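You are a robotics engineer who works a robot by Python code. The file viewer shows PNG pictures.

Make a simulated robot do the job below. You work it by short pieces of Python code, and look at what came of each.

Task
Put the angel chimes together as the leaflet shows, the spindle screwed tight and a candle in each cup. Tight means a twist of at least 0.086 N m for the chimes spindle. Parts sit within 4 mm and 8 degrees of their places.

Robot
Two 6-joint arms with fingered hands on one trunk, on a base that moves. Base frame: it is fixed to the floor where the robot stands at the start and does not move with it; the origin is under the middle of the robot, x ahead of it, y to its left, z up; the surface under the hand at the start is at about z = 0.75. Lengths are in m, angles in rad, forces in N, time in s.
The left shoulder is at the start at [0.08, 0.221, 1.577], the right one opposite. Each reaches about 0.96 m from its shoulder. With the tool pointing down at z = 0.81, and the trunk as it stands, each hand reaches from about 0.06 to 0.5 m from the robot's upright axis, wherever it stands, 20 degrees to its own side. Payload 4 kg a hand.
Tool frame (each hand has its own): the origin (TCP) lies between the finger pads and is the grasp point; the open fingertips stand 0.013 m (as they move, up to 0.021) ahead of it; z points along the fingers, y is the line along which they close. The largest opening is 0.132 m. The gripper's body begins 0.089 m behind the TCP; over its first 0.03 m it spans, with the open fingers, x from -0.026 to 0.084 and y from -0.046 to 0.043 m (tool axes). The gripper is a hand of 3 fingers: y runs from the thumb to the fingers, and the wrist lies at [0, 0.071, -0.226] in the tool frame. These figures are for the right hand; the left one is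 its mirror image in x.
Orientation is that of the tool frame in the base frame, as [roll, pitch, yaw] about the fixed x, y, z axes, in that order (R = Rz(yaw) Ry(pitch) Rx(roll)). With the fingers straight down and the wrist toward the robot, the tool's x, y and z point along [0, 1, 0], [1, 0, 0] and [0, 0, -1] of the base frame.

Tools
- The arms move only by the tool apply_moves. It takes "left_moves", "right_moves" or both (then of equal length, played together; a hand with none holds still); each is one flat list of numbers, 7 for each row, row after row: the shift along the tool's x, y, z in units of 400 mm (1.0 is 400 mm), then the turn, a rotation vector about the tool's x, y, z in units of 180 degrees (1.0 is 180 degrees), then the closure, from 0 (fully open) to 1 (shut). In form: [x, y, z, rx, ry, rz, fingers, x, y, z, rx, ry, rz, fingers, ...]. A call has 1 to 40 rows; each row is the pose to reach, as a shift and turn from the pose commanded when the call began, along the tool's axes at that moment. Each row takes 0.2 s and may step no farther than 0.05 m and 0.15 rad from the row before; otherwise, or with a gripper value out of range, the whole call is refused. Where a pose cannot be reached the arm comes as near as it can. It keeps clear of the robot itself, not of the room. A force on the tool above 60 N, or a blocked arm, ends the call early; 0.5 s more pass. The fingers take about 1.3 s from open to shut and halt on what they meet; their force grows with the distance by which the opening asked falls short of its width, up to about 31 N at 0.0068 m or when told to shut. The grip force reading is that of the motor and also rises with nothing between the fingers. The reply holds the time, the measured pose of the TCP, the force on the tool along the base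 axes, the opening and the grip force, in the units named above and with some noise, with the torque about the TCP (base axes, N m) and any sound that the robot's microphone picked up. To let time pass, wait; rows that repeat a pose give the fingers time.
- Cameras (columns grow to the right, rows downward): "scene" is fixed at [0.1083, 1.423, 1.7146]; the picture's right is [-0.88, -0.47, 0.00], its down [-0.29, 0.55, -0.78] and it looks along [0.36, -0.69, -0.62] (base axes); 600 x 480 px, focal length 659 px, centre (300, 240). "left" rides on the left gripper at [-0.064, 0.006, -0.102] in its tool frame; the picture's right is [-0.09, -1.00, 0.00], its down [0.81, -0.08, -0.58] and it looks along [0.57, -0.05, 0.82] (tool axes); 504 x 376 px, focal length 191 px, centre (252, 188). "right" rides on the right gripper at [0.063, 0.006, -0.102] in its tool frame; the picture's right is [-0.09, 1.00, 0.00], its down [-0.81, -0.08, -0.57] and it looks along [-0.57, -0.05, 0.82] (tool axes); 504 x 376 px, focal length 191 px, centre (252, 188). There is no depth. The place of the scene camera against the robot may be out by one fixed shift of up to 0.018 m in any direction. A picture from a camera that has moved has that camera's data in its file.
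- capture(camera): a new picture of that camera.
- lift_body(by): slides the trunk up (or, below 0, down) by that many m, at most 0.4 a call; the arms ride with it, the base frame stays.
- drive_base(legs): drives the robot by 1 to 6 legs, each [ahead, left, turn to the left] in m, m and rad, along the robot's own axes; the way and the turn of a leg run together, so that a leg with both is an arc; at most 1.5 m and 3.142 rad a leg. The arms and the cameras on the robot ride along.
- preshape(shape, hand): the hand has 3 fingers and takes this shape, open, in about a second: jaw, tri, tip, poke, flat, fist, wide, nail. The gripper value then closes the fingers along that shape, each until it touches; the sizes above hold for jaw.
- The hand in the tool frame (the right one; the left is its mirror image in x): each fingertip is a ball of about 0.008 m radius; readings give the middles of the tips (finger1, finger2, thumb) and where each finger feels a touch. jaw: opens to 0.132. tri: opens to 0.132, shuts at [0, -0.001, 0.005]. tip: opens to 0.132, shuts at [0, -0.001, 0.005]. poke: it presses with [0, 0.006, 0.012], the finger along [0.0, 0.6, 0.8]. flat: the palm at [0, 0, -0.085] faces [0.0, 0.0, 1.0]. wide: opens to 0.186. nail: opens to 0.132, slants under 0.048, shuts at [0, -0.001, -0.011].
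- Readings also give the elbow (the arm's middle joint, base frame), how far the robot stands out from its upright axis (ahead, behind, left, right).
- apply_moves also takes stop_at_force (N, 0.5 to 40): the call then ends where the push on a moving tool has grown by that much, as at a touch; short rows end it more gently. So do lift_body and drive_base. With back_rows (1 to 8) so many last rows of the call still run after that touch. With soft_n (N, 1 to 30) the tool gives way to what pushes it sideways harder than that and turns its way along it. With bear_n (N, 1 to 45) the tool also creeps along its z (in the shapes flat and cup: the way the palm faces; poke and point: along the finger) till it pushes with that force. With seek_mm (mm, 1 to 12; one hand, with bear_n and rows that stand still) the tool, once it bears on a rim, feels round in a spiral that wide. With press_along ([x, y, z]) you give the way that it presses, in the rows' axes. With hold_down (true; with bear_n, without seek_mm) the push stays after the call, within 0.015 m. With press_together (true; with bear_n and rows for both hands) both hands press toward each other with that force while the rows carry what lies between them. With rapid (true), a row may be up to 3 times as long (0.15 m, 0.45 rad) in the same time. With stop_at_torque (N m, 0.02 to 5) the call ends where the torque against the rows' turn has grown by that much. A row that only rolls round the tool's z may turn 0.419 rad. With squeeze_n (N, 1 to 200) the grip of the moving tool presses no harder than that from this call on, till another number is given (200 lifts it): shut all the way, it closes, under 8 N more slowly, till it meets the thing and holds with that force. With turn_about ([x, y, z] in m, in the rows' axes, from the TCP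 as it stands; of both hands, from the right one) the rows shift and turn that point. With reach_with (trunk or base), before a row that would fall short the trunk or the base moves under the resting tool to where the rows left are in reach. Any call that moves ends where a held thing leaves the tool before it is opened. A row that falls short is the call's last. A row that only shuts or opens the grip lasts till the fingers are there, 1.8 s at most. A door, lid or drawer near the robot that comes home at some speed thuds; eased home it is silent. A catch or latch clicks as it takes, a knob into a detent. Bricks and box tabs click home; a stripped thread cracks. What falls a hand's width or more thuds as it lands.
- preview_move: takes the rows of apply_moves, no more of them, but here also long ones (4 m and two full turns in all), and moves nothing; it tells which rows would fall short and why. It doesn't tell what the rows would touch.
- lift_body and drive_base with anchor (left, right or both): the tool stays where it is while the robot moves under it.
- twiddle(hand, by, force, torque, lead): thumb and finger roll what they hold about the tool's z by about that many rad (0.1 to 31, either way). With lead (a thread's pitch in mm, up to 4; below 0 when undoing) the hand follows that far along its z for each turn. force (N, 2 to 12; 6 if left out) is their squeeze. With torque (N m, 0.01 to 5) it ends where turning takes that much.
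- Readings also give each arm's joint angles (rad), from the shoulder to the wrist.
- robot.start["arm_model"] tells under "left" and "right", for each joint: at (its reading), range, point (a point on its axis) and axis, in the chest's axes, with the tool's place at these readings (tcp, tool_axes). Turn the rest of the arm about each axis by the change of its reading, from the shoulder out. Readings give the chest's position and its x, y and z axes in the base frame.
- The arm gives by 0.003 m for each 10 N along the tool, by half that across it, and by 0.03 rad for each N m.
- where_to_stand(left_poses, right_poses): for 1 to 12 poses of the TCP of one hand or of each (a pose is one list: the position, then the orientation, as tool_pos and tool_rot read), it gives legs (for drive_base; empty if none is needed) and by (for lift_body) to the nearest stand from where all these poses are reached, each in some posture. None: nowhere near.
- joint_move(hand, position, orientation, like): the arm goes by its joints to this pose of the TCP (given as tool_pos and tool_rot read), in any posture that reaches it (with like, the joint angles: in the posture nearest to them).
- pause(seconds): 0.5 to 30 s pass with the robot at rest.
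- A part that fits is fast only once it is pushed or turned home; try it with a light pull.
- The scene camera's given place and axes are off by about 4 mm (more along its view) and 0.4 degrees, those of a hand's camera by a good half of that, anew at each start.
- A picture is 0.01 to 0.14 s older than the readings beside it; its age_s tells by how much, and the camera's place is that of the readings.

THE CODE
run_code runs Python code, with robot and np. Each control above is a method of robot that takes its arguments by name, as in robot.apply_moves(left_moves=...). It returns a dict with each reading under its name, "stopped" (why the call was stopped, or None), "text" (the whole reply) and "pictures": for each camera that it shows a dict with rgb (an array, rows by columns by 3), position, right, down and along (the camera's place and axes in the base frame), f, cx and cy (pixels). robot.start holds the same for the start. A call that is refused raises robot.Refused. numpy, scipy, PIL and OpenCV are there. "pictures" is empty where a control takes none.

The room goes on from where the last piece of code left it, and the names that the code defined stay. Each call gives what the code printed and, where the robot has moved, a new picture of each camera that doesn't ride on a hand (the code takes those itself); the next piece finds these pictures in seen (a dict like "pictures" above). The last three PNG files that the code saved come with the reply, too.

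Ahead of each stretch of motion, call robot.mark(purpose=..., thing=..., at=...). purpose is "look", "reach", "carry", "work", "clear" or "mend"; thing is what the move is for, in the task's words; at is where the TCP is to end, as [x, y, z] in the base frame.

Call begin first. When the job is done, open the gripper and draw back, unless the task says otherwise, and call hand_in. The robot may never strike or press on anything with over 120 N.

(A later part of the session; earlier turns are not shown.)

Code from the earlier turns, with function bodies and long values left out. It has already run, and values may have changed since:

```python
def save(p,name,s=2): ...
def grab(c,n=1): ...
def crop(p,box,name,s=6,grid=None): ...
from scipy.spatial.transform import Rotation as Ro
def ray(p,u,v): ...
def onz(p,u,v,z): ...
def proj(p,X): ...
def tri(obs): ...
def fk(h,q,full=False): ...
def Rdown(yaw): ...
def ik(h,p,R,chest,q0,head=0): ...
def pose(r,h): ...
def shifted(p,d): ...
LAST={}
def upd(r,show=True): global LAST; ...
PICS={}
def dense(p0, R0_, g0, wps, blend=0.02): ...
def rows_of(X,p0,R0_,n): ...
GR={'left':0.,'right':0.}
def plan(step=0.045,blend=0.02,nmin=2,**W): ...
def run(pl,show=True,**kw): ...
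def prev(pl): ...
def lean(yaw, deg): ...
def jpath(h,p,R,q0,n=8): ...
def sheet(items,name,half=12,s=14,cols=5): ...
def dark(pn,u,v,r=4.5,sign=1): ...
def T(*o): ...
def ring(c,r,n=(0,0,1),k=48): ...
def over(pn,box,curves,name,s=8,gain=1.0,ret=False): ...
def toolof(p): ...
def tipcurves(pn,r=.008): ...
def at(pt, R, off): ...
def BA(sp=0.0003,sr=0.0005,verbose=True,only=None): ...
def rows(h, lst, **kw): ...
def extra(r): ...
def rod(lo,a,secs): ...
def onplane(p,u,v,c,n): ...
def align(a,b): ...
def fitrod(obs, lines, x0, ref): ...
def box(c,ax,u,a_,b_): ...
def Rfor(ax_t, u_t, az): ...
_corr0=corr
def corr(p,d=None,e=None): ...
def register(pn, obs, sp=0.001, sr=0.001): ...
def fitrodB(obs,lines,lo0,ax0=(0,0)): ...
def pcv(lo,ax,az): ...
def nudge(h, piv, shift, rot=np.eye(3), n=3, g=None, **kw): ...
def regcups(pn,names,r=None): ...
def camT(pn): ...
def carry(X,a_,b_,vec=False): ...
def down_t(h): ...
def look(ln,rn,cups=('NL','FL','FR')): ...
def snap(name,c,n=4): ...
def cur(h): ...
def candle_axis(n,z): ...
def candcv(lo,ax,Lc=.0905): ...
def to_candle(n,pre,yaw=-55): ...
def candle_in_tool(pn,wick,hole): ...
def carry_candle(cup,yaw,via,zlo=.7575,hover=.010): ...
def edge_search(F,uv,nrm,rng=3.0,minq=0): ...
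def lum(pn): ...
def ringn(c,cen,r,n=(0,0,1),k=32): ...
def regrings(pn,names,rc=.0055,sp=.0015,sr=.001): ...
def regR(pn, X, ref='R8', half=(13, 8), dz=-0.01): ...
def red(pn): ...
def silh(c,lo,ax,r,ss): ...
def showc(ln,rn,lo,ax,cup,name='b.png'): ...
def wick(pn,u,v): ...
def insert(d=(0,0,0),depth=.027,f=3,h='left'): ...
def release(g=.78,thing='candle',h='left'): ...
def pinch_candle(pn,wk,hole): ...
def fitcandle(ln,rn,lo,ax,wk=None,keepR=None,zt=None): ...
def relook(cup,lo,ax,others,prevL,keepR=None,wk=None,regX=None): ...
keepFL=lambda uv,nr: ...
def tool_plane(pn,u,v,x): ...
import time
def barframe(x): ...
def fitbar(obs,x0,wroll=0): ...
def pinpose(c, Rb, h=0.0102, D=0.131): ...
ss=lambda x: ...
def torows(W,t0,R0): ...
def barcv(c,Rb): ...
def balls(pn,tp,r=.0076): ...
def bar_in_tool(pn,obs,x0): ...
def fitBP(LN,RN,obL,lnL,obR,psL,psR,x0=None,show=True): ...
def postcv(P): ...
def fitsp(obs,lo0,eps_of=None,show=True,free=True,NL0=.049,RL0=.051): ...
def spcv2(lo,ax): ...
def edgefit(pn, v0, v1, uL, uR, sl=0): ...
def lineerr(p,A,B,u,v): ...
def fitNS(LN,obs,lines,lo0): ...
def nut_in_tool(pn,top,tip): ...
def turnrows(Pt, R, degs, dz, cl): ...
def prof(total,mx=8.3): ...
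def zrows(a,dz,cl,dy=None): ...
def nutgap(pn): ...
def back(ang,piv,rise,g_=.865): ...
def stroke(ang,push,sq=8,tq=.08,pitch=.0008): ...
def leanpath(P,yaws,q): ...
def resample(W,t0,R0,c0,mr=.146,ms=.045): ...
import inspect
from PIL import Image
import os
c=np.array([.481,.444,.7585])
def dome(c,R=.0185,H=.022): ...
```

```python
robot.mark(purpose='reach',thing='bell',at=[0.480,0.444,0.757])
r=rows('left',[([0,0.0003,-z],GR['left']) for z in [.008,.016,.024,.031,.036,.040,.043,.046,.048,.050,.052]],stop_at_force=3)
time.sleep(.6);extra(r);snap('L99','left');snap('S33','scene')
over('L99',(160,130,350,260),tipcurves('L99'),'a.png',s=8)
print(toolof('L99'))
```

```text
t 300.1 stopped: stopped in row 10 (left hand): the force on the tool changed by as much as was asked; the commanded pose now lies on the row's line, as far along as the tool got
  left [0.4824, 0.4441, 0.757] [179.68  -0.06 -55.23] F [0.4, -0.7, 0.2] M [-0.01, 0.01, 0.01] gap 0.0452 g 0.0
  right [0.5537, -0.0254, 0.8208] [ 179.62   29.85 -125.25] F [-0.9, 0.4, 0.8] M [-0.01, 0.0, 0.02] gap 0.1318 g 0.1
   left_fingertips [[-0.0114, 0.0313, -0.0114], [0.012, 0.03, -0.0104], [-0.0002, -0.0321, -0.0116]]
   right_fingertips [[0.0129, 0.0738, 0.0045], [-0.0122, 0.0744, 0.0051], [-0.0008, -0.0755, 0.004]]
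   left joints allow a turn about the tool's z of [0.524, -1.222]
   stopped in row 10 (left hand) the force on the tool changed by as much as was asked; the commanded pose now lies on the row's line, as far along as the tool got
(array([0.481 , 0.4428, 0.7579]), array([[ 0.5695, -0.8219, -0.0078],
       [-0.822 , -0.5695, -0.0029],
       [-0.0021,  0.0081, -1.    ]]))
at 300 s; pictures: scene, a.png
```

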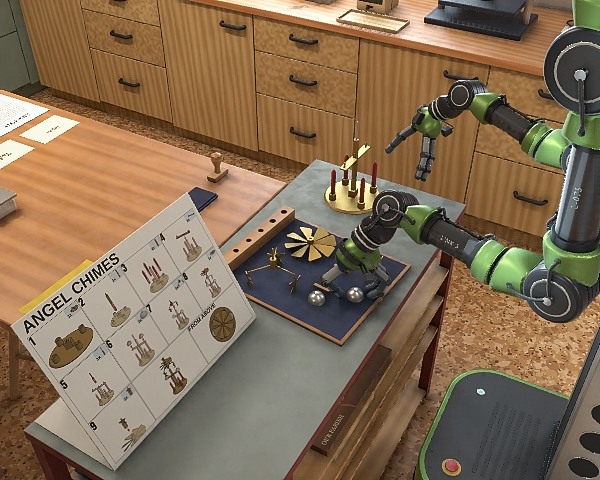

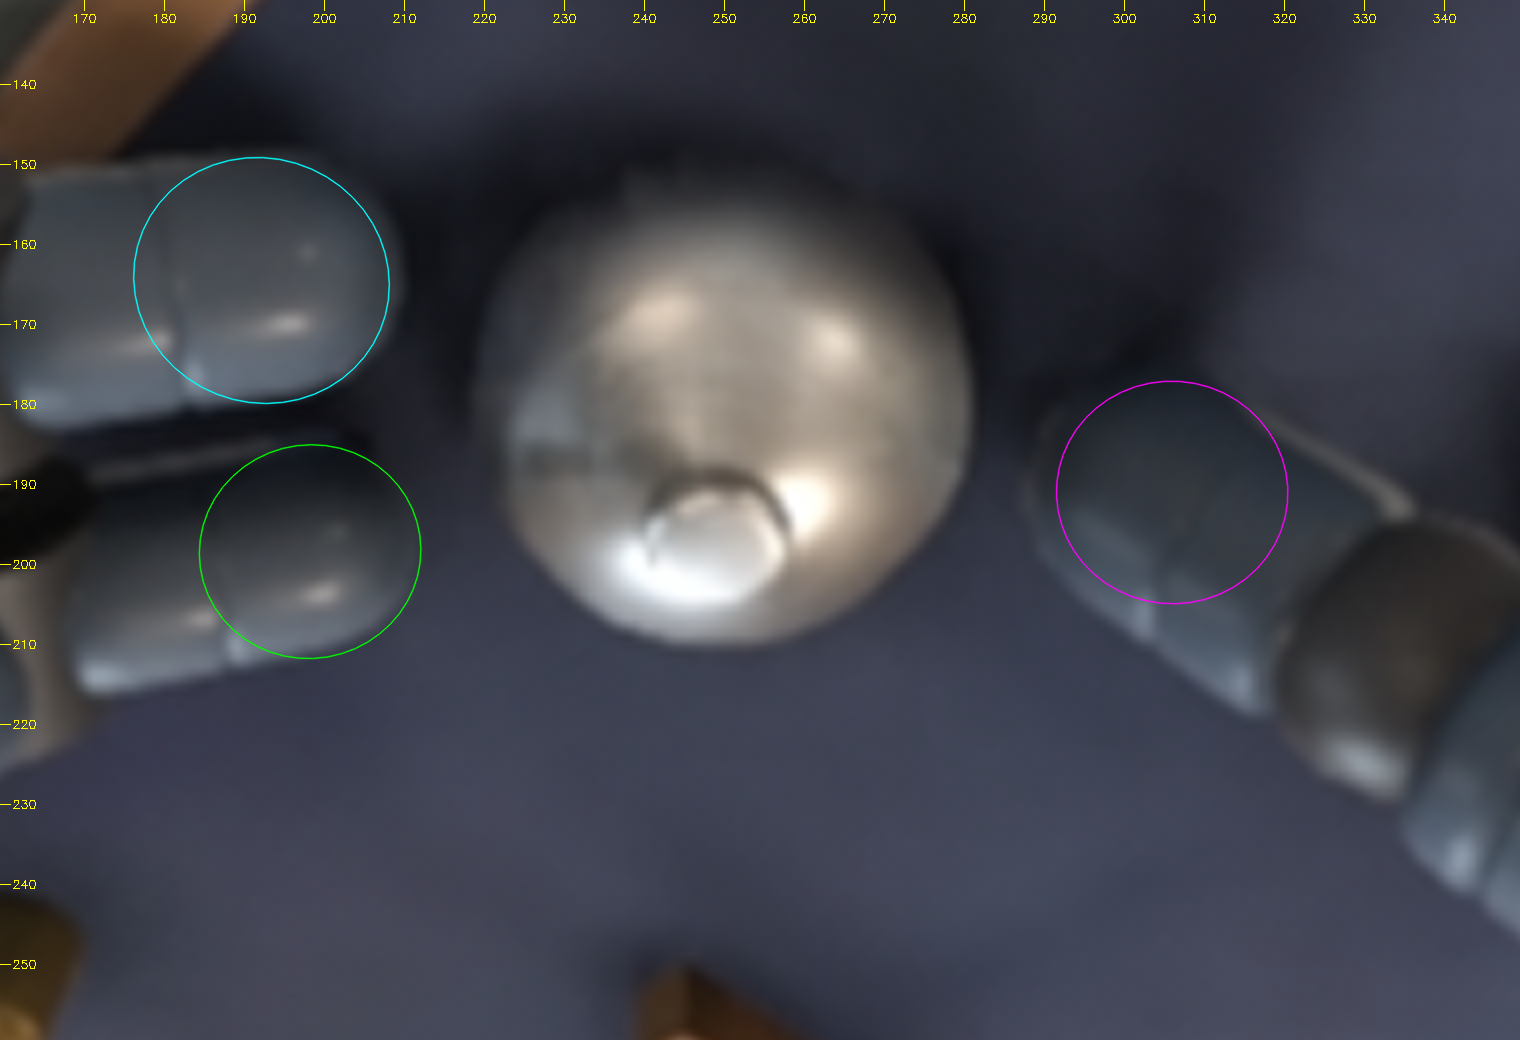

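```python
t,R=toolof('L99')
for z in [.779,.782]: print(R.T@(onz(_corr0('L99'),249,197.5,z)-t))
print(R.T@(onz(_corr0('L99'),250,180,.765)-t))
robot.mark(purpose='reach',thing='bell',at=[0.481,0.444,0.757])
r=rows('left',[([0,0,0],1.0)]*2,squeeze_n=5,bear_n=3)
time.sleep(.8);extra(r);snap('L100','left')
over('L100',(160,130,350,260),tipcurves('L100'),'a.png',s=8)
```

```text
[ 0.      0.0005 -0.0211]
[-0.0023  0.0007 -0.0241]
[-0.0018  0.0003 -0.0071]
t 302.1 stopped: None
  left [0.4809, 0.4449, 0.7565] [179.68   0.06 -55.23] F [0.5, 0.5, 4.6] M [0.02, 0.02, -0.01] gap 0.0292 g 4.7
  right [0.5526, -0.0262, 0.8209] [ 179.62   29.97 -125.31] F [0.3, 0.9, -0.1] M [0.0, 0.0, -0.01] gap 0.1318 g 0.1
   left_mean force [-0.15, 0.52, 3.5]
   left_fingertips [[-0.0119, 0.0222, -0.0109], [0.0113, 0.022, -0.011], [-0.0002, -0.0239, -0.0122]]
   left_touch [[-0.0073, 0.0168, -0.0064], [0.0083, 0.0172, -0.0081], [-0.0004, -0.0188, -0.007]]
   right_mean force [-0.21, -0.04, -0.05]
   right_fingertips [[0.0129, 0.0738, 0.0045], [-0.0122, 0.0744, 0.0051], [-0.0008, -0.0755, 0.004]]
   left joints allow a turn about the tool's z of [0.524, -1.222]
at 302 s; pictures: scene, a.png
```

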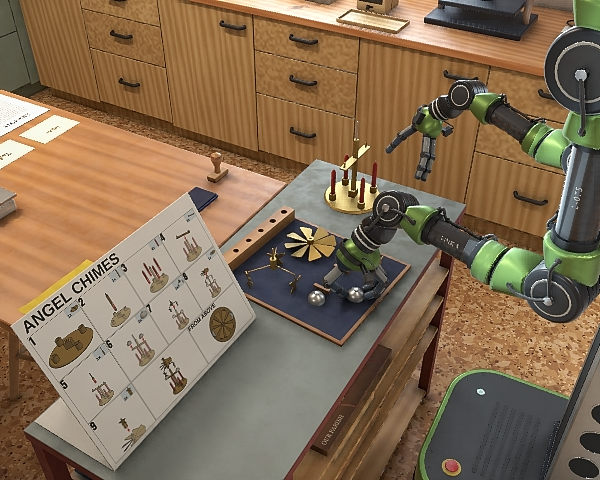

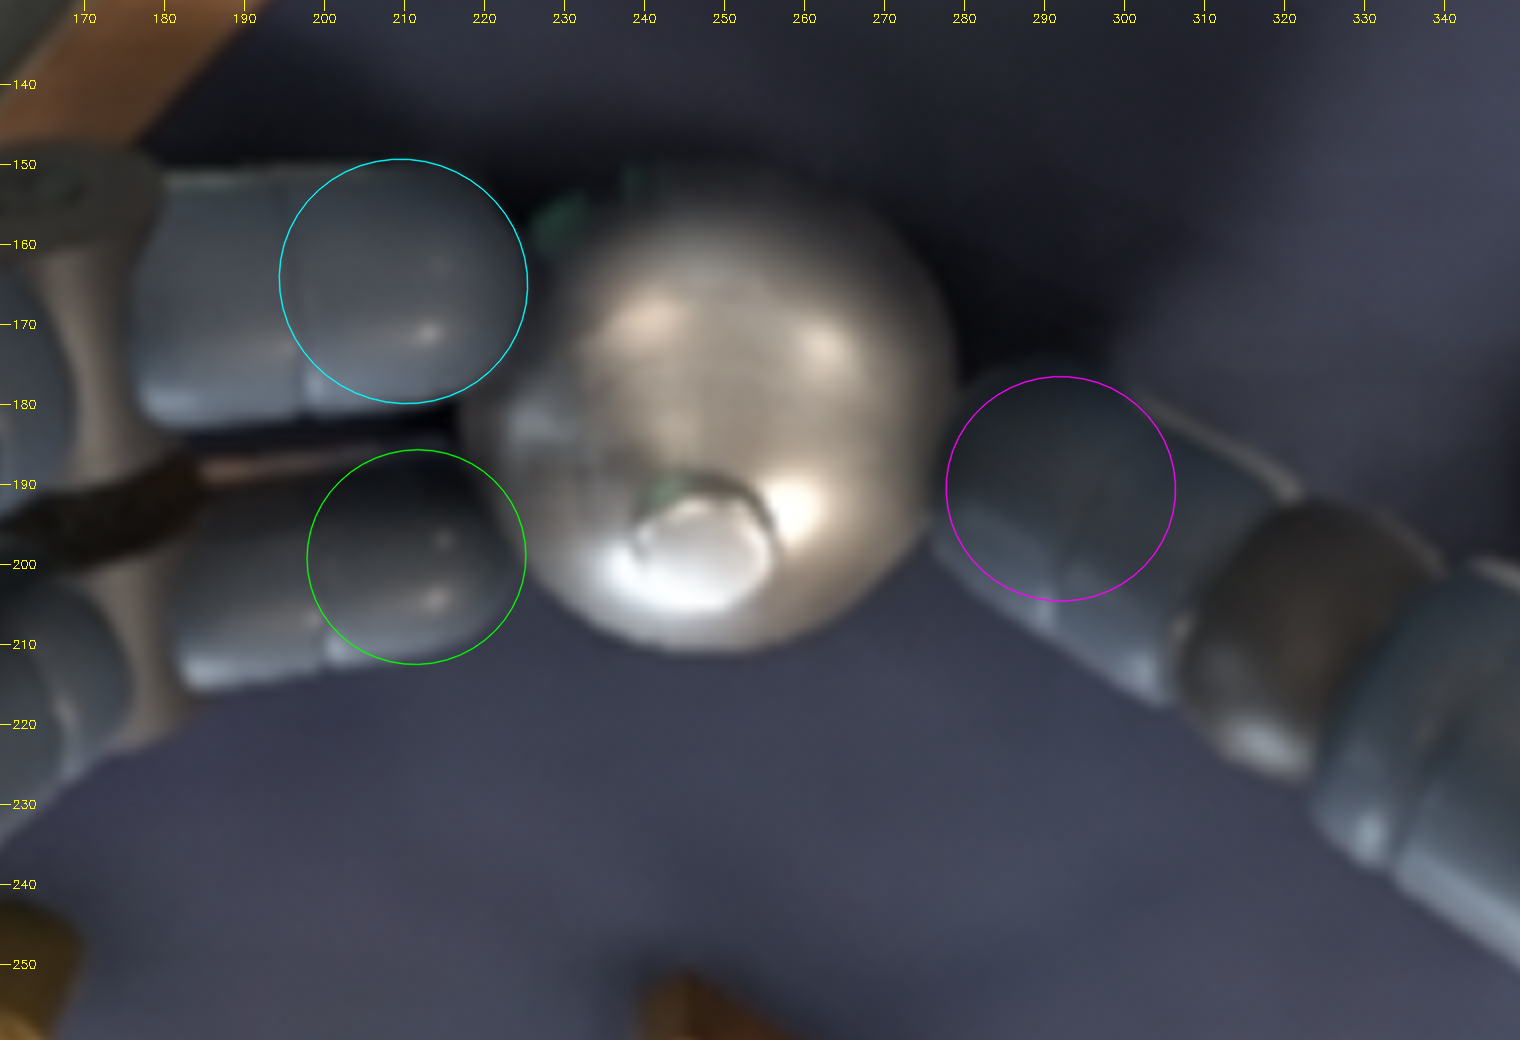

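```python
robot.mark(purpose='carry',thing='bell',at=[0.481,0.444,0.768])
r=rows('left',[([0,0,z],1.0) for z in [.003,.007,.011]])
time.sleep(.8);extra(r);snap('L101','left')
over('L101',(160,130,350,260),tipcurves('L101'),'a.png',s=8)
```

```text
t 303.3 stopped: None
  left [0.4807, 0.4444, 0.7658] [179.56   0.06 -55.23] F [0.8, 0.0, -0.4] M [0.0, -0.03, -0.02] gap 0.0248 g 0.1
  right [0.5527, -0.0263, 0.821] [ 179.62   29.91 -125.25] F [0.5, 0.3, 0.1] M [0.02, -0.01, 0.02] gap 0.1318 g 0.1
   left_fingertips [[-0.0125, 0.0197, -0.0125], [0.0119, 0.0187, -0.0119], [0.0006, -0.0195, -0.0132]]
   left_touch [None, [0.0067, 0.0145, -0.0045], None]
   right_fingertips [[0.0129, 0.0738, 0.0045], [-0.0122, 0.0744, 0.0051], [-0.0008, -0.0755, 0.004]]
   left joints allow a turn about the tool's z of [0.524, -1.222]
at 303 s; pictures: scene, a.png
```

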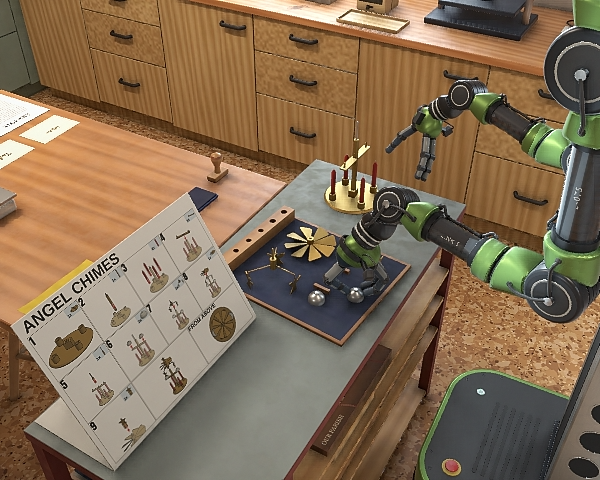

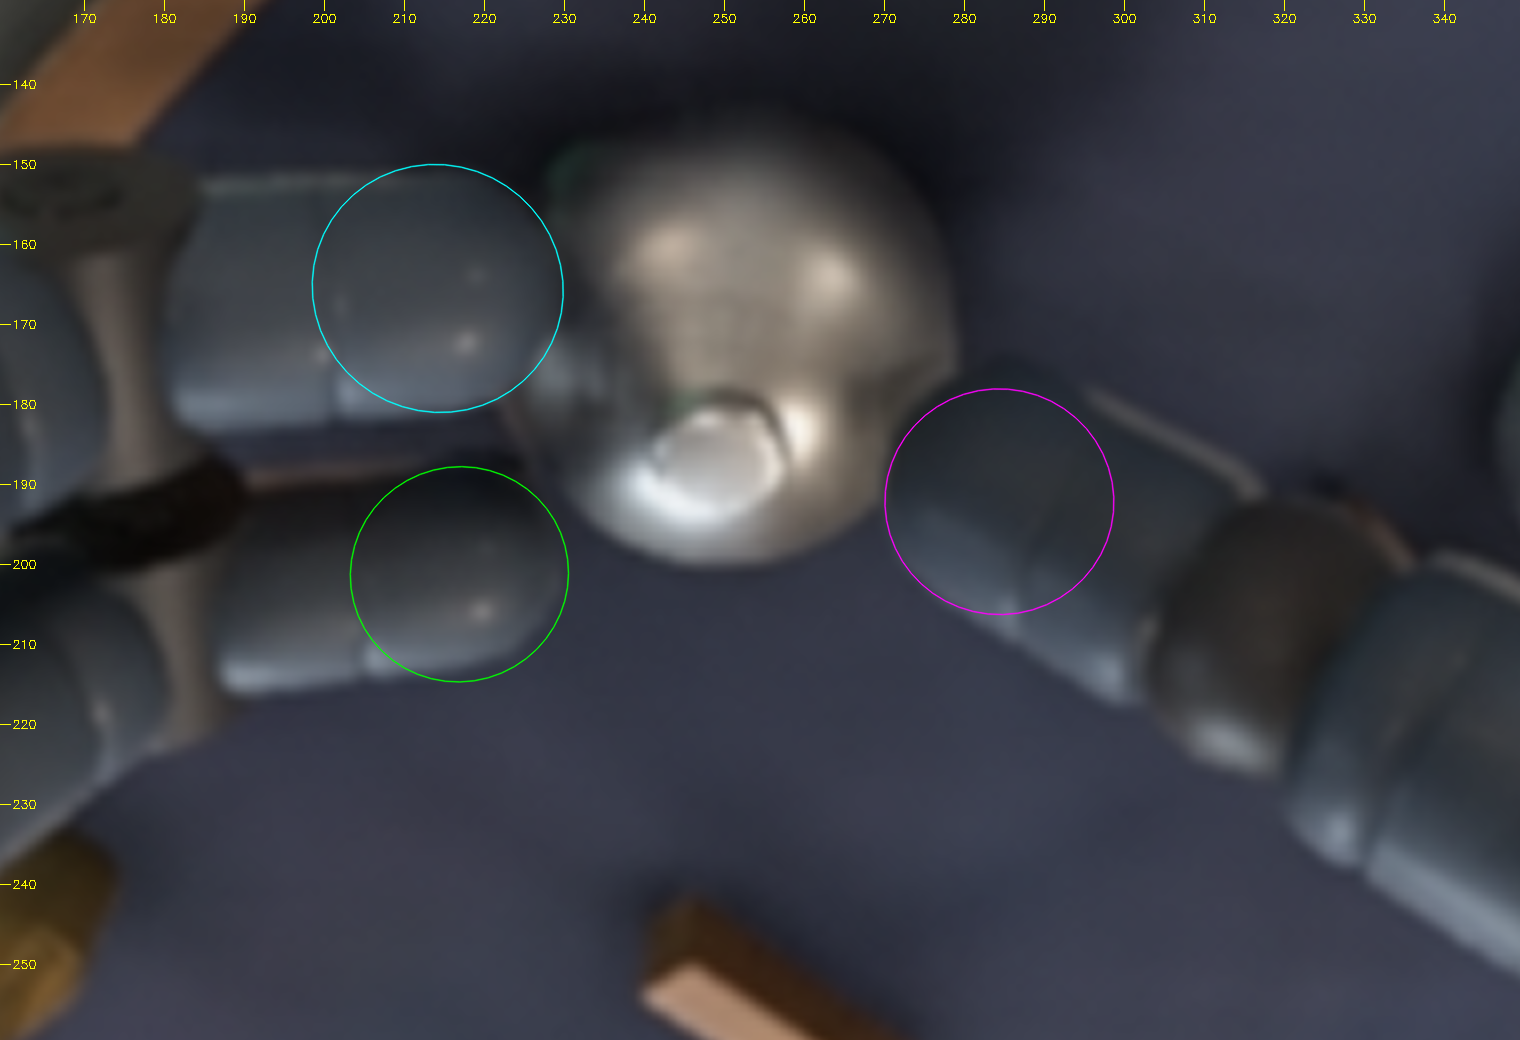

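```python
over('L98',(140,0,320,160),[],'a.png',s=7)
over('L101',(60,0,330,200),[],'b.png',s=5)
for pn,pts in [('L98',[(287.3,0),(160.7,146.7),(308,0),(173.3,148.3)])]:
    for u,v in pts: print(u,v,onz(corr(pn),u,v,.7585),onz(corr(pn),u,v,.752))
print(corr('L98')['position'])
for u,v in [(181,0),(118,122),(95,175)]: print('table',onz(corr('L98'),u,v,.752))
for u,v in [(423,0),(441,0),(490,225)]: print('left edge',onz(corr('L98'),u,v,.7585))
for u,v in [(310,169),(318,172),(312,177),(333,192)]: print('restB',onz(corr('L98'),u,v,.77))
```

```text
287.3 0 [0.4398 0.5218 0.7585] [0.4398 0.5232 0.752 ]
160.7 146.7 [0.4238 0.397  0.7585] [0.4231 0.3927 0.752 ]
308 0 [0.4484 0.5291 0.7585] [0.4488 0.5307 0.752 ]
173.3 148.3 [0.4322 0.4023 0.7585] [0.4319 0.3983 0.752 ]
[0.4406 0.4924 0.9023]
table [0.3934 0.4843 0.752 ]
table [0.3887 0.3905 0.752 ]
table [0.3884 0.3267 0.752 ]
left edge [0.4961 0.5691 0.7585]
left edge [0.5035 0.5753 0.7585]
left edge [0.7293 0.5399 0.7585]
restB [0.524  0.4637 0.77  ]
restB [0.531 0.466 0.77 ]
restB [0.5311 0.4599 0.77  ]
restB [0.5568 0.4617 0.77  ]
at 303 s; pictures: a.png, b.png
```

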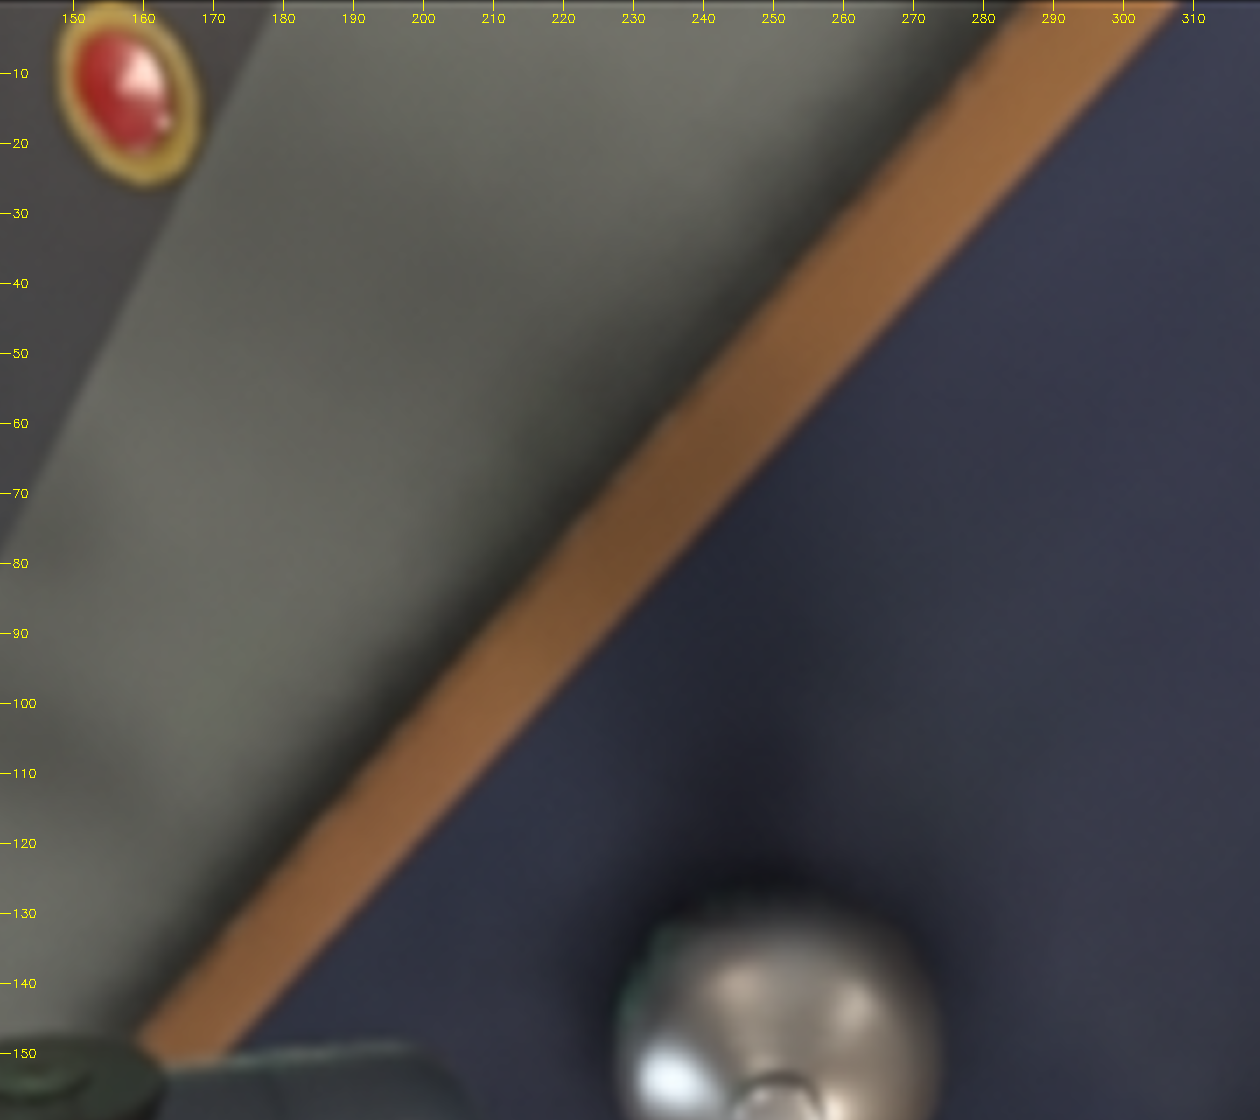

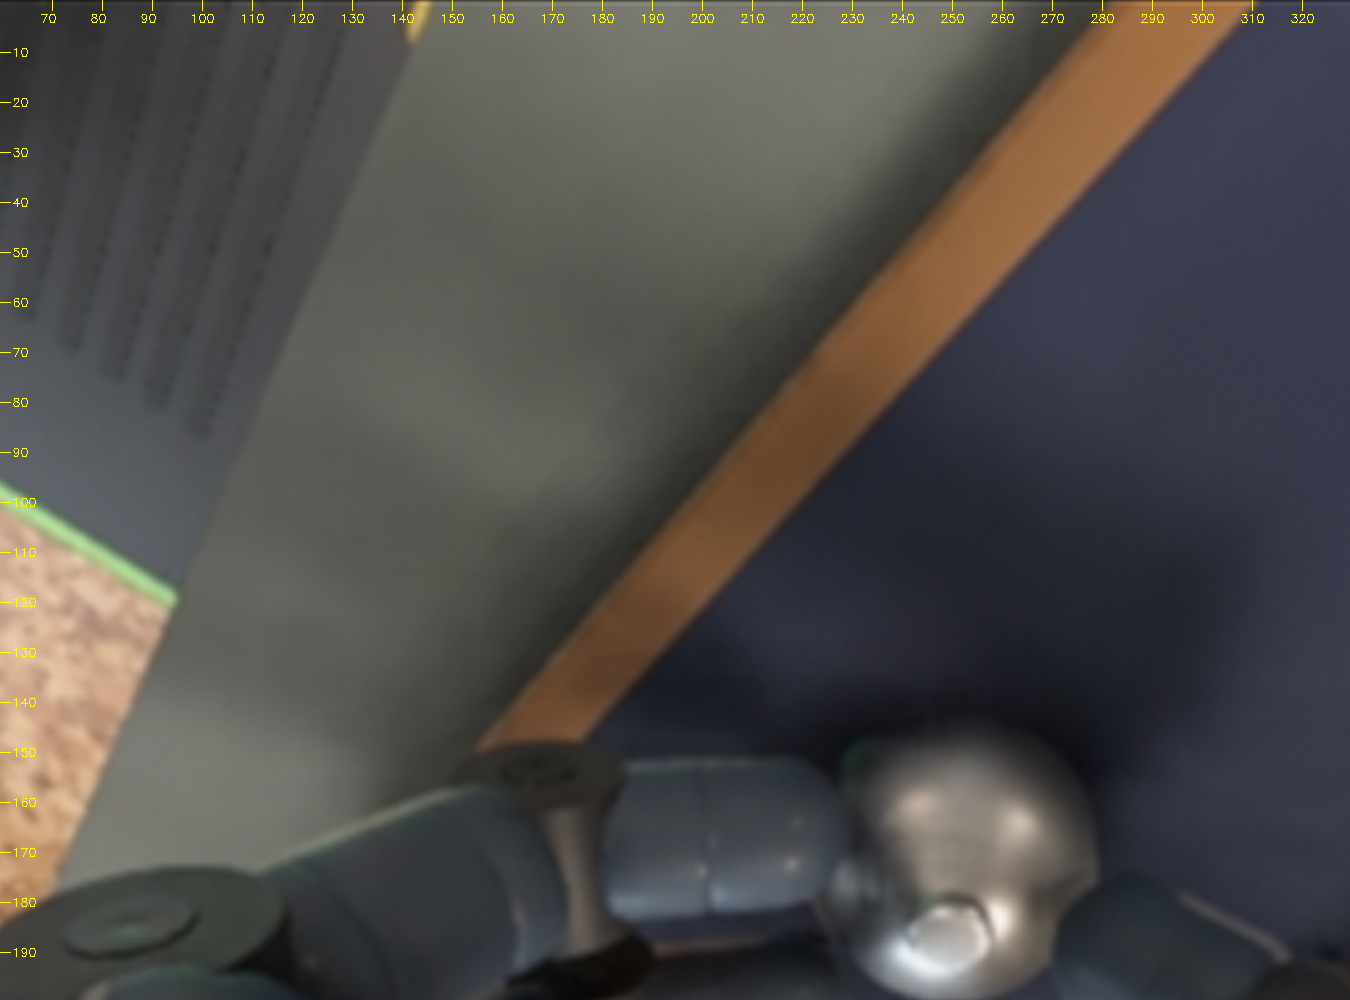

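```python
E0=np.array([.4238,.397,0]);En=np.array([np.cos(np.radians(172.7)),np.sin(np.radians(172.7)),0])
def tiltx(yaw,deg): return Rdown(yaw)@Ro.from_euler('x',deg,degrees=True).as_matrix()
print(tiltx(-80,7)[:,1])
for yaw in [-75,-80,-85,-90]:
    p=np.array([.4365,.43,.753])
    pl=plan(left=[(p+[0,0,.005],yaw),(p,tiltx(yaw,7))])
    print(yaw,(p-E0)@En);prev(pl)
```

```text
[-0.9775 -0.1724 -0.1219]
-75 -0.008403927337048795
[5] every row is in reach
left fingertips at the last pose, as now bent (base frame): [[0.415, 0.437, 0.763], [0.421, 0.414, 0.763], [0.455, 0.435, 0.769]]
-80 -0.008403927337048795
[6] every row is in reach
left fingertips at the last pose, as now bent (base frame): [[0.415, 0.439, 0.763], [0.419, 0.415, 0.763], [0.455, 0.434, 0.769]]
-85 -0.008403927337048795
[7] every row is in reach
left fingertips at the last pose, as now bent (base frame): [[0.416, 0.441, 0.763], [0.418, 0.417, 0.763], [0.455, 0.432, 0.769]]
-90 -0.008403927337048795
[8] every row is in reach
left fingertips at the last pose, as now bent (base frame): [[0.417, 0.443, 0.763], [0.417, 0.419, 0.763], [0.456, 0.431, 0.769]]
at 303 s; pictures: scene
```

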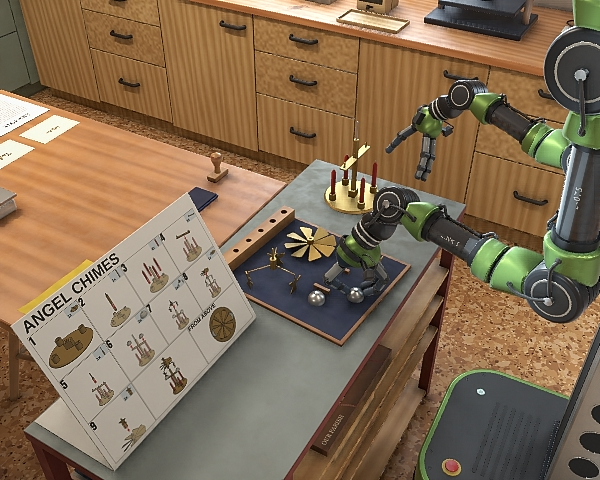

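```python
robot.mark(purpose='mend',thing='bell',at=[0.4805,0.4445,0.7585])
r=rows('left',[([0,0,0],.745),([0,0,-.004],.745),([0,0,-.0075],.745),([0,0,-.0075],1.0)],squeeze_n=3)
extra(r)
p0=cur('left')[0];print(p0)
tgt=np.array([.4385,.432,p0[2]]);print((tgt-E0)@En)
robot.mark(purpose='mend',thing='bell',at=tgt.tolist())
n=8;S=[ss(k/n) for k in range(1,n+1)];print(np.round(S,2))
r=rows('left',[((tgt-p0)*s,1.0,-30*s) for s in S],stop_at_force=3)
time.sleep(.6);extra(r);snap('L102','left');snap('S34','scene')
over('L102',(150,60,350,260),tipcurves('L102'),'a.png',s=6)
```

```text
t 305.3 stopped: None
  left [0.482, 0.4455, 0.7601] [179.56  -0.06 -55.23] F [0.7, 0.1, -0.7] M [0.02, -0.02, 0.01] gap 0.0268 g 3.0
  right [0.5527, -0.0263, 0.8209] [ 179.62   29.91 -125.25] F [0.0, 0.9, 0.4] M [-0.02, -0.03, 0.04] gap 0.1318 g 0.0
   left_fingertips [[-0.0124, 0.0217, -0.0098], [0.0119, 0.0208, -0.0089], [0.0, -0.0224, -0.0122]]
   left_touch [[-0.0064, 0.0169, -0.0039], [0.0068, 0.0159, -0.0039], [-0.0003, -0.0178, -0.0076]]
   right_fingertips [[0.0129, 0.0738, 0.0045], [-0.0122, 0.0744, 0.0051], [-0.0008, -0.0755, 0.004]]
   left joints allow a turn about the tool's z of [0.524, -1.222]
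[0.4821 0.4446 0.7601]
-0.010133587005026156
[0.04 0.16 0.32 0.5  0.68 0.84 0.96 1.  ]
t 307.9 stopped: None
  left [0.4376, 0.4321, 0.7596] [179.68   0.23 -85.08] F [0.6, 0.7, 2.2] M [0.01, -0.02, 0.01] gap 0.0271 g 3.6
  right [0.5527, -0.0263, 0.821] [ 179.62   29.91 -125.25] F [0.1, 1.0, 0.0] M [-0.01, 0.03, -0.02] gap 0.1318 g 0.1
   left_fingertips [[-0.0117, 0.0224, -0.0116], [0.0116, 0.0212, -0.0114], [0.0, -0.0224, -0.0122]]
   left_touch [[-0.007, 0.0178, -0.0032], [0.0069, 0.0155, -0.0039], [-0.0001, -0.016, -0.0081]]
   right_fingertips [[0.0129, 0.0738, 0.0045], [-0.0122, 0.0744, 0.0051], [-0.0008, -0.0755, 0.004]]
   left joints allow a turn about the tool's z of [0.175, -1.745]
at 308 s; pictures: scene, a.png
```

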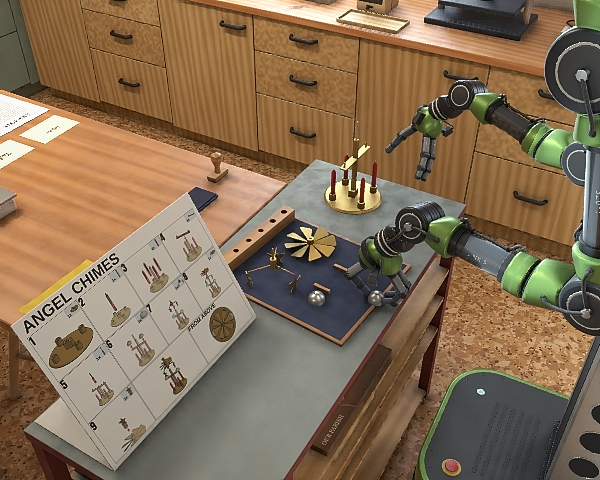

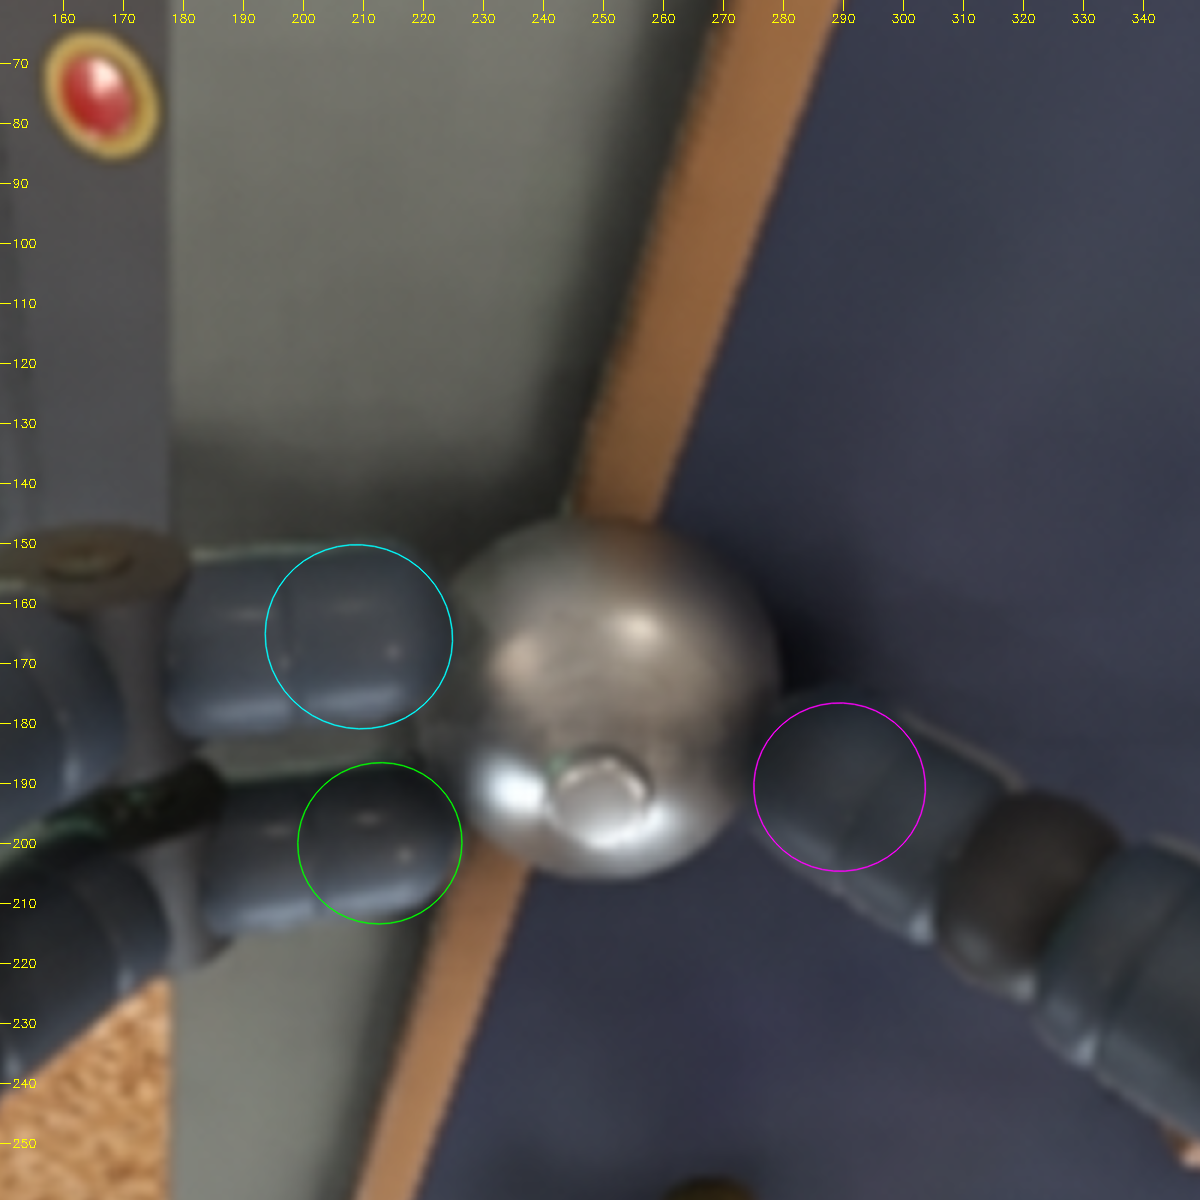

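```python
t,R=toolof('L102');print(t)
f=lambda u,v,z:R.T@(onz(_corr0('L102'),u,v,z)-t)
print('edge',f(246,142,.7585),f(222,206,.7585),f(209.5,258,.7585))
print('cap',f(249,192.5,.7795),'outline',f(249,176,.765))
crop(PICS['S34'],(340,265,420,325),'b.png',s=16)
```

```text
[0.4373 0.4295 0.7592]
edge [-0.0215  0.0043  0.0008] [0.0265 0.0173 0.0007] [0.0877 0.028  0.0005]
cap [-0.0027  0.0008 -0.0203] outline [-0.0037  0.001  -0.0058]
at 308 s; pictures: b.png
```

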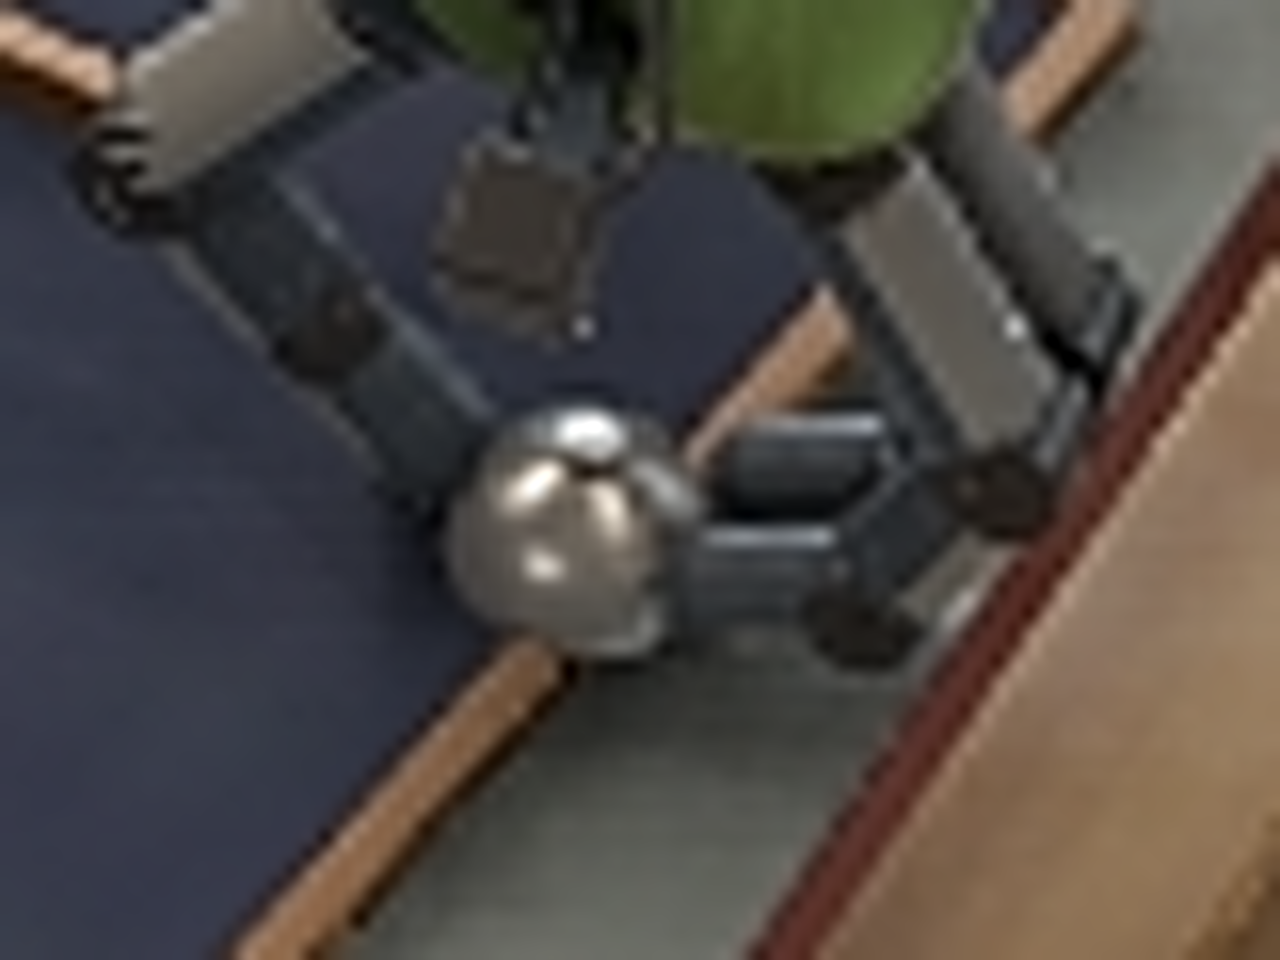

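```python
over('L102',(0,120,504,300),tipcurves('L102'),'a.png',s=3,gain=1.5)
for x in [-.020,-.022]: print('DIP',tool_plane('L102',166,153,x),'PIP',tool_plane('L102',82,189,x))
print('thumb DIP',tool_plane('L102',320,209,-.004))
```

```text
DIP [-0.02    0.0414 -0.0174] PIP [-0.02    0.0578 -0.0483]
DIP [-0.022   0.0397 -0.0213] PIP [-0.022   0.0553 -0.0507]
thumb DIP [-0.004  -0.0335 -0.031 ]
at 308 s; pictures: a.png
```

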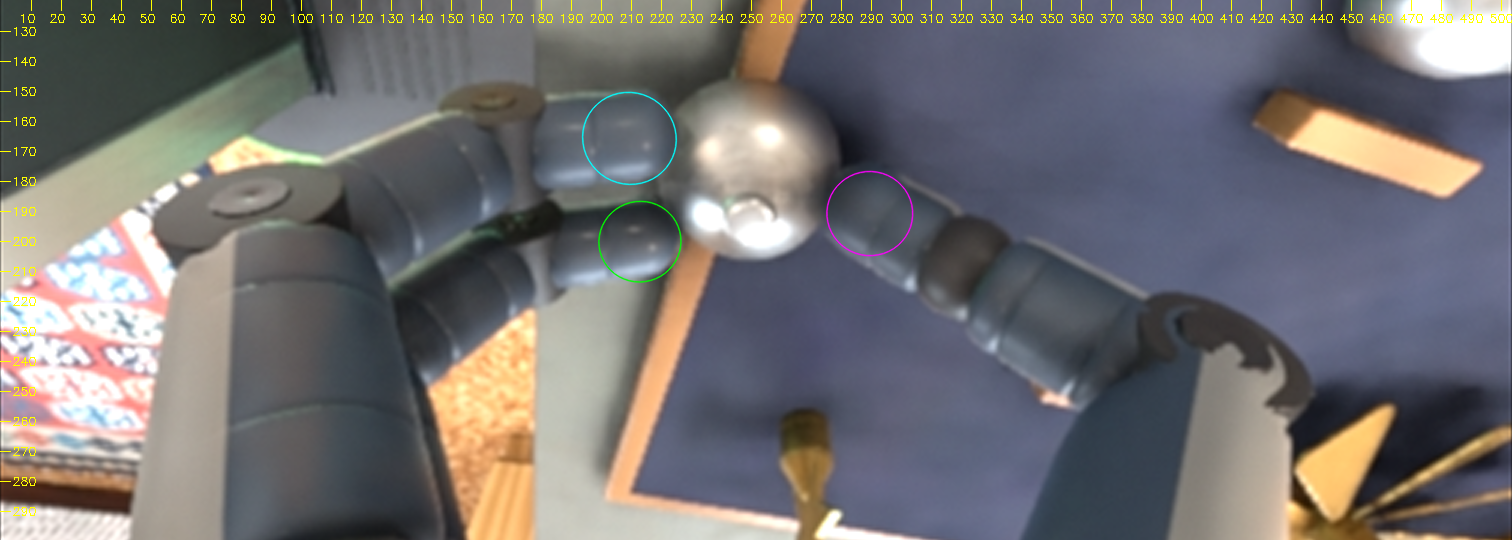

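```python
def tiltrows(h,piv_t,ang,shift_b,prof_,gs):
    # rows: turn about tool x round the tool point piv_t, with base-frame shift; prof_ = list of (fraction of turn, shift vector)
    _,R=cur(h);out=[]
    for (s,d),g in zip(prof_,gs):
        Rs=Ro.from_euler('x',ang*s,degrees=True)
        dt=piv_t-Rs.apply(piv_t)+R.T@np.array(d,float)
        out.append(np.r_[dt/.4,Rs.as_rotvec()/np.pi,g])
    return {h+'_moves':np.array(out)}
robot.mark(purpose='mend',thing='bell',at=[0.439,0.433,0.753])
R=cur('left')[1];dx=-.002*R[:,0]
pf=[(0,[0,0,0]),(.5,dx*.5+[0,0,-.002]),(1,dx+[0,0,-.0045]),(1,dx+[0,0,-.006]),(1,dx+[0,0,-.0075]),(1,dx+[0,0,-.009]),(1,dx+[0,0,-.0105])]
r=run(tiltrows('left',np.array([0,0,-.0115]),8,None,pf,[.72]*7),stop_at_force=2.5)
time.sleep(.3);extra(r);snap('L103','left')
r=rows('left',[([0,0,0],1.0)]*2,squeeze_n=6,bear_n=3)
time.sleep(.8);extra(r);snap('L104','left')
a=over('L103',(160,130,350,260),tipcurves('L103'),'a.png',s=4,ret=True,gain=1.3);b=over('L104',(160,130,350,260),tipcurves('L104'),'a.png',s=4,ret=True,gain=1.3)
Image.fromarray(np.hstack([a,b])).save('a.png')
```

```text
t 310.3 stopped: stopped in row 7 (left hand): the force on the tool changed by as much as was asked; the commanded pose now lies on the row's line, as far along as the tool got
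  left [0.4392, 0.4345, 0.7544] [-172.63    0.29  -84.97] F [0.2, -0.2, 0.3] M [0.0, 0.0, 0.02] gap 0.0367 g 0.1
  right [0.5527, -0.0263, 0.8209] [ 179.62   29.91 -125.25] F [0.0, 0.0, 0.3] M [0.02, 0.0, 0.02] gap 0.1318 g 0.0
   left_fingertips [[-0.0112, 0.0266, -0.0097], [0.0117, 0.026, -0.0103], [-0.0003, -0.0278, -0.0115]]
   right_fingertips [[0.0129, 0.0738, 0.0045], [-0.0122, 0.0744, 0.0051], [-0.0008, -0.0755, 0.004]]
   left joints allow a turn about the tool's z of [0.175, -1.92]
   stopped in row 7 (left hand) the force on the tool changed by as much as was asked; the commanded pose now lies on the row's line, as far along as the tool got
t 311.6 stopped: None
  left [0.4396, 0.434, 0.7544] [-172.46    0.17  -84.97] F [1.1, 0.4, 2.9] M [0.01, -0.04, 0.0] gap 0.0296 g 6.0
  right [0.5526, -0.0263, 0.8211] [ 179.62   30.08 -125.25] F [0.1, 0.1, 0.5] M [0.01, 0.0, 0.01] gap 0.1318 g 0.2
   left_mean force [0.89, 0.33, 2.41]
   left_fingertips [[-0.0121, 0.0224, -0.0106], [0.0118, 0.0225, -0.0108], [-0.0008, -0.0238, -0.0117]]
   left_touch [[-0.0087, 0.0159, -0.0091], [0.0088, 0.0175, -0.0107], [0.0008, -0.0189, -0.007]]
   right_mean force [0.13, -0.53, -0.16]
   right_fingertips [[0.0129, 0.0738, 0.0045], [-0.0122, 0.0744, 0.0051], [-0.0008, -0.0755, 0.004]]
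   left joints allow a turn about the tool's z of [0.175, -1.92]
at 312 s; pictures: scene, a.png
```

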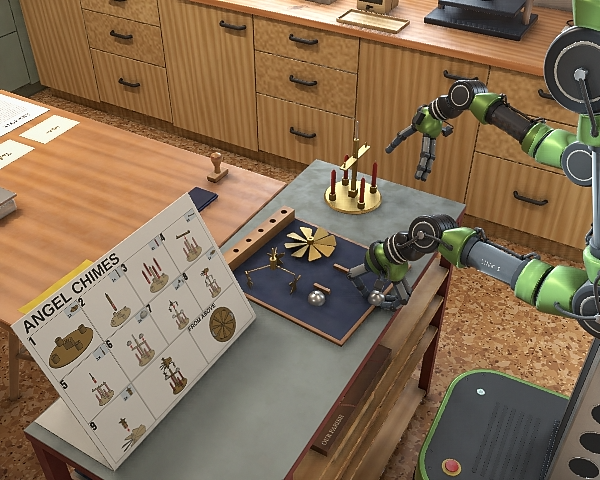

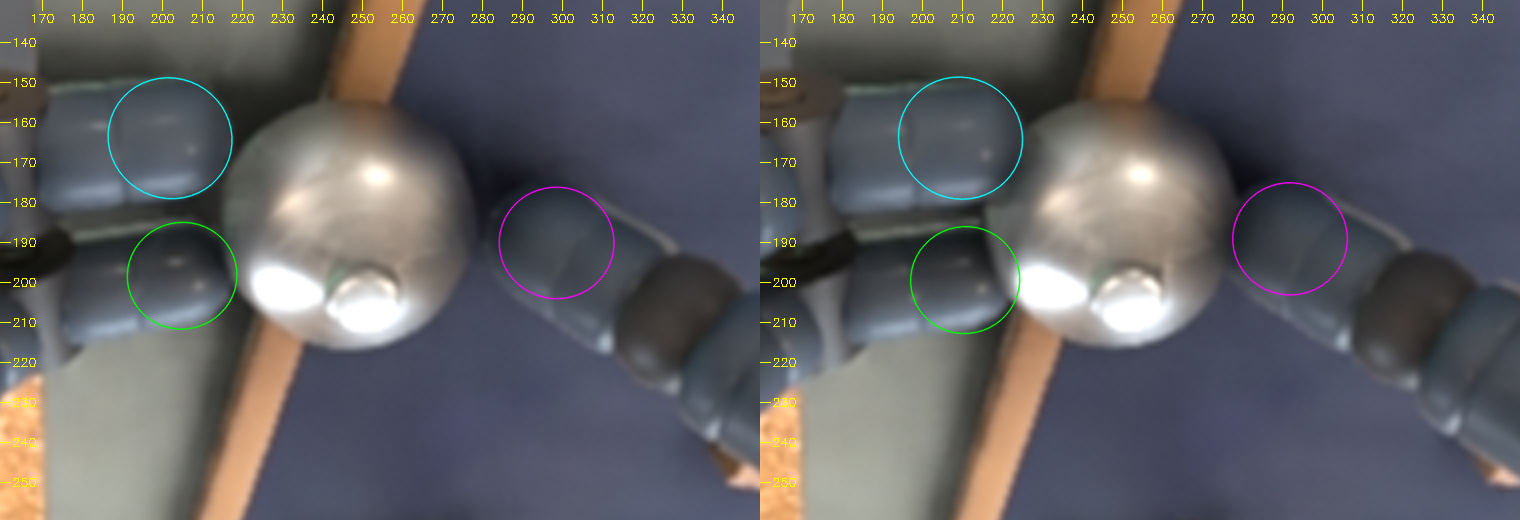

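```python
robot.mark(purpose='carry',thing='bell',at=[0.4396,0.434,0.766])
r=rows('left',[([0,0,z],1.0) for z in [.003,.007,.011]])
time.sleep(.8);extra(r);snap('L105','left')
a=over('L104',(160,130,350,260),tipcurves('L104'),'a.png',s=4,ret=True,gain=1.3);b=over('L105',(160,130,350,260),tipcurves('L105'),'a.png',s=4,ret=True,gain=1.3)
Image.fromarray(np.hstack([a,b])).save('a.png')
```

```text
t 312.6 stopped: None
  left [0.4394, 0.4347, 0.7631] [-172.57    0.34  -85.03] F [0.2, -0.2, -0.9] M [0.01, 0.02, -0.01] gap 0.0294 g 6.4
  right [0.5526, -0.0263, 0.8211] [ 179.62   29.85 -125.36] F [-0.4, 0.2, -0.2] M [0.02, -0.02, 0.02] gap 0.1318 g 0.1
   left_fingertips [[-0.0121, 0.0224, -0.0106], [0.012, 0.0231, -0.0106], [-0.0008, -0.0238, -0.0117]]
   left_touch [[-0.0096, 0.0161, -0.0094], [0.0093, 0.0171, -0.0084], [0.0006, -0.016, -0.011]]
   right_fingertips [[0.0129, 0.0738, 0.0045], [-0.0122, 0.0744, 0.0051], [-0.0008, -0.0755, 0.004]]
   left joints allow a turn about the tool's z of [0.175, -1.745]
at 313 s; pictures: scene, a.png
```

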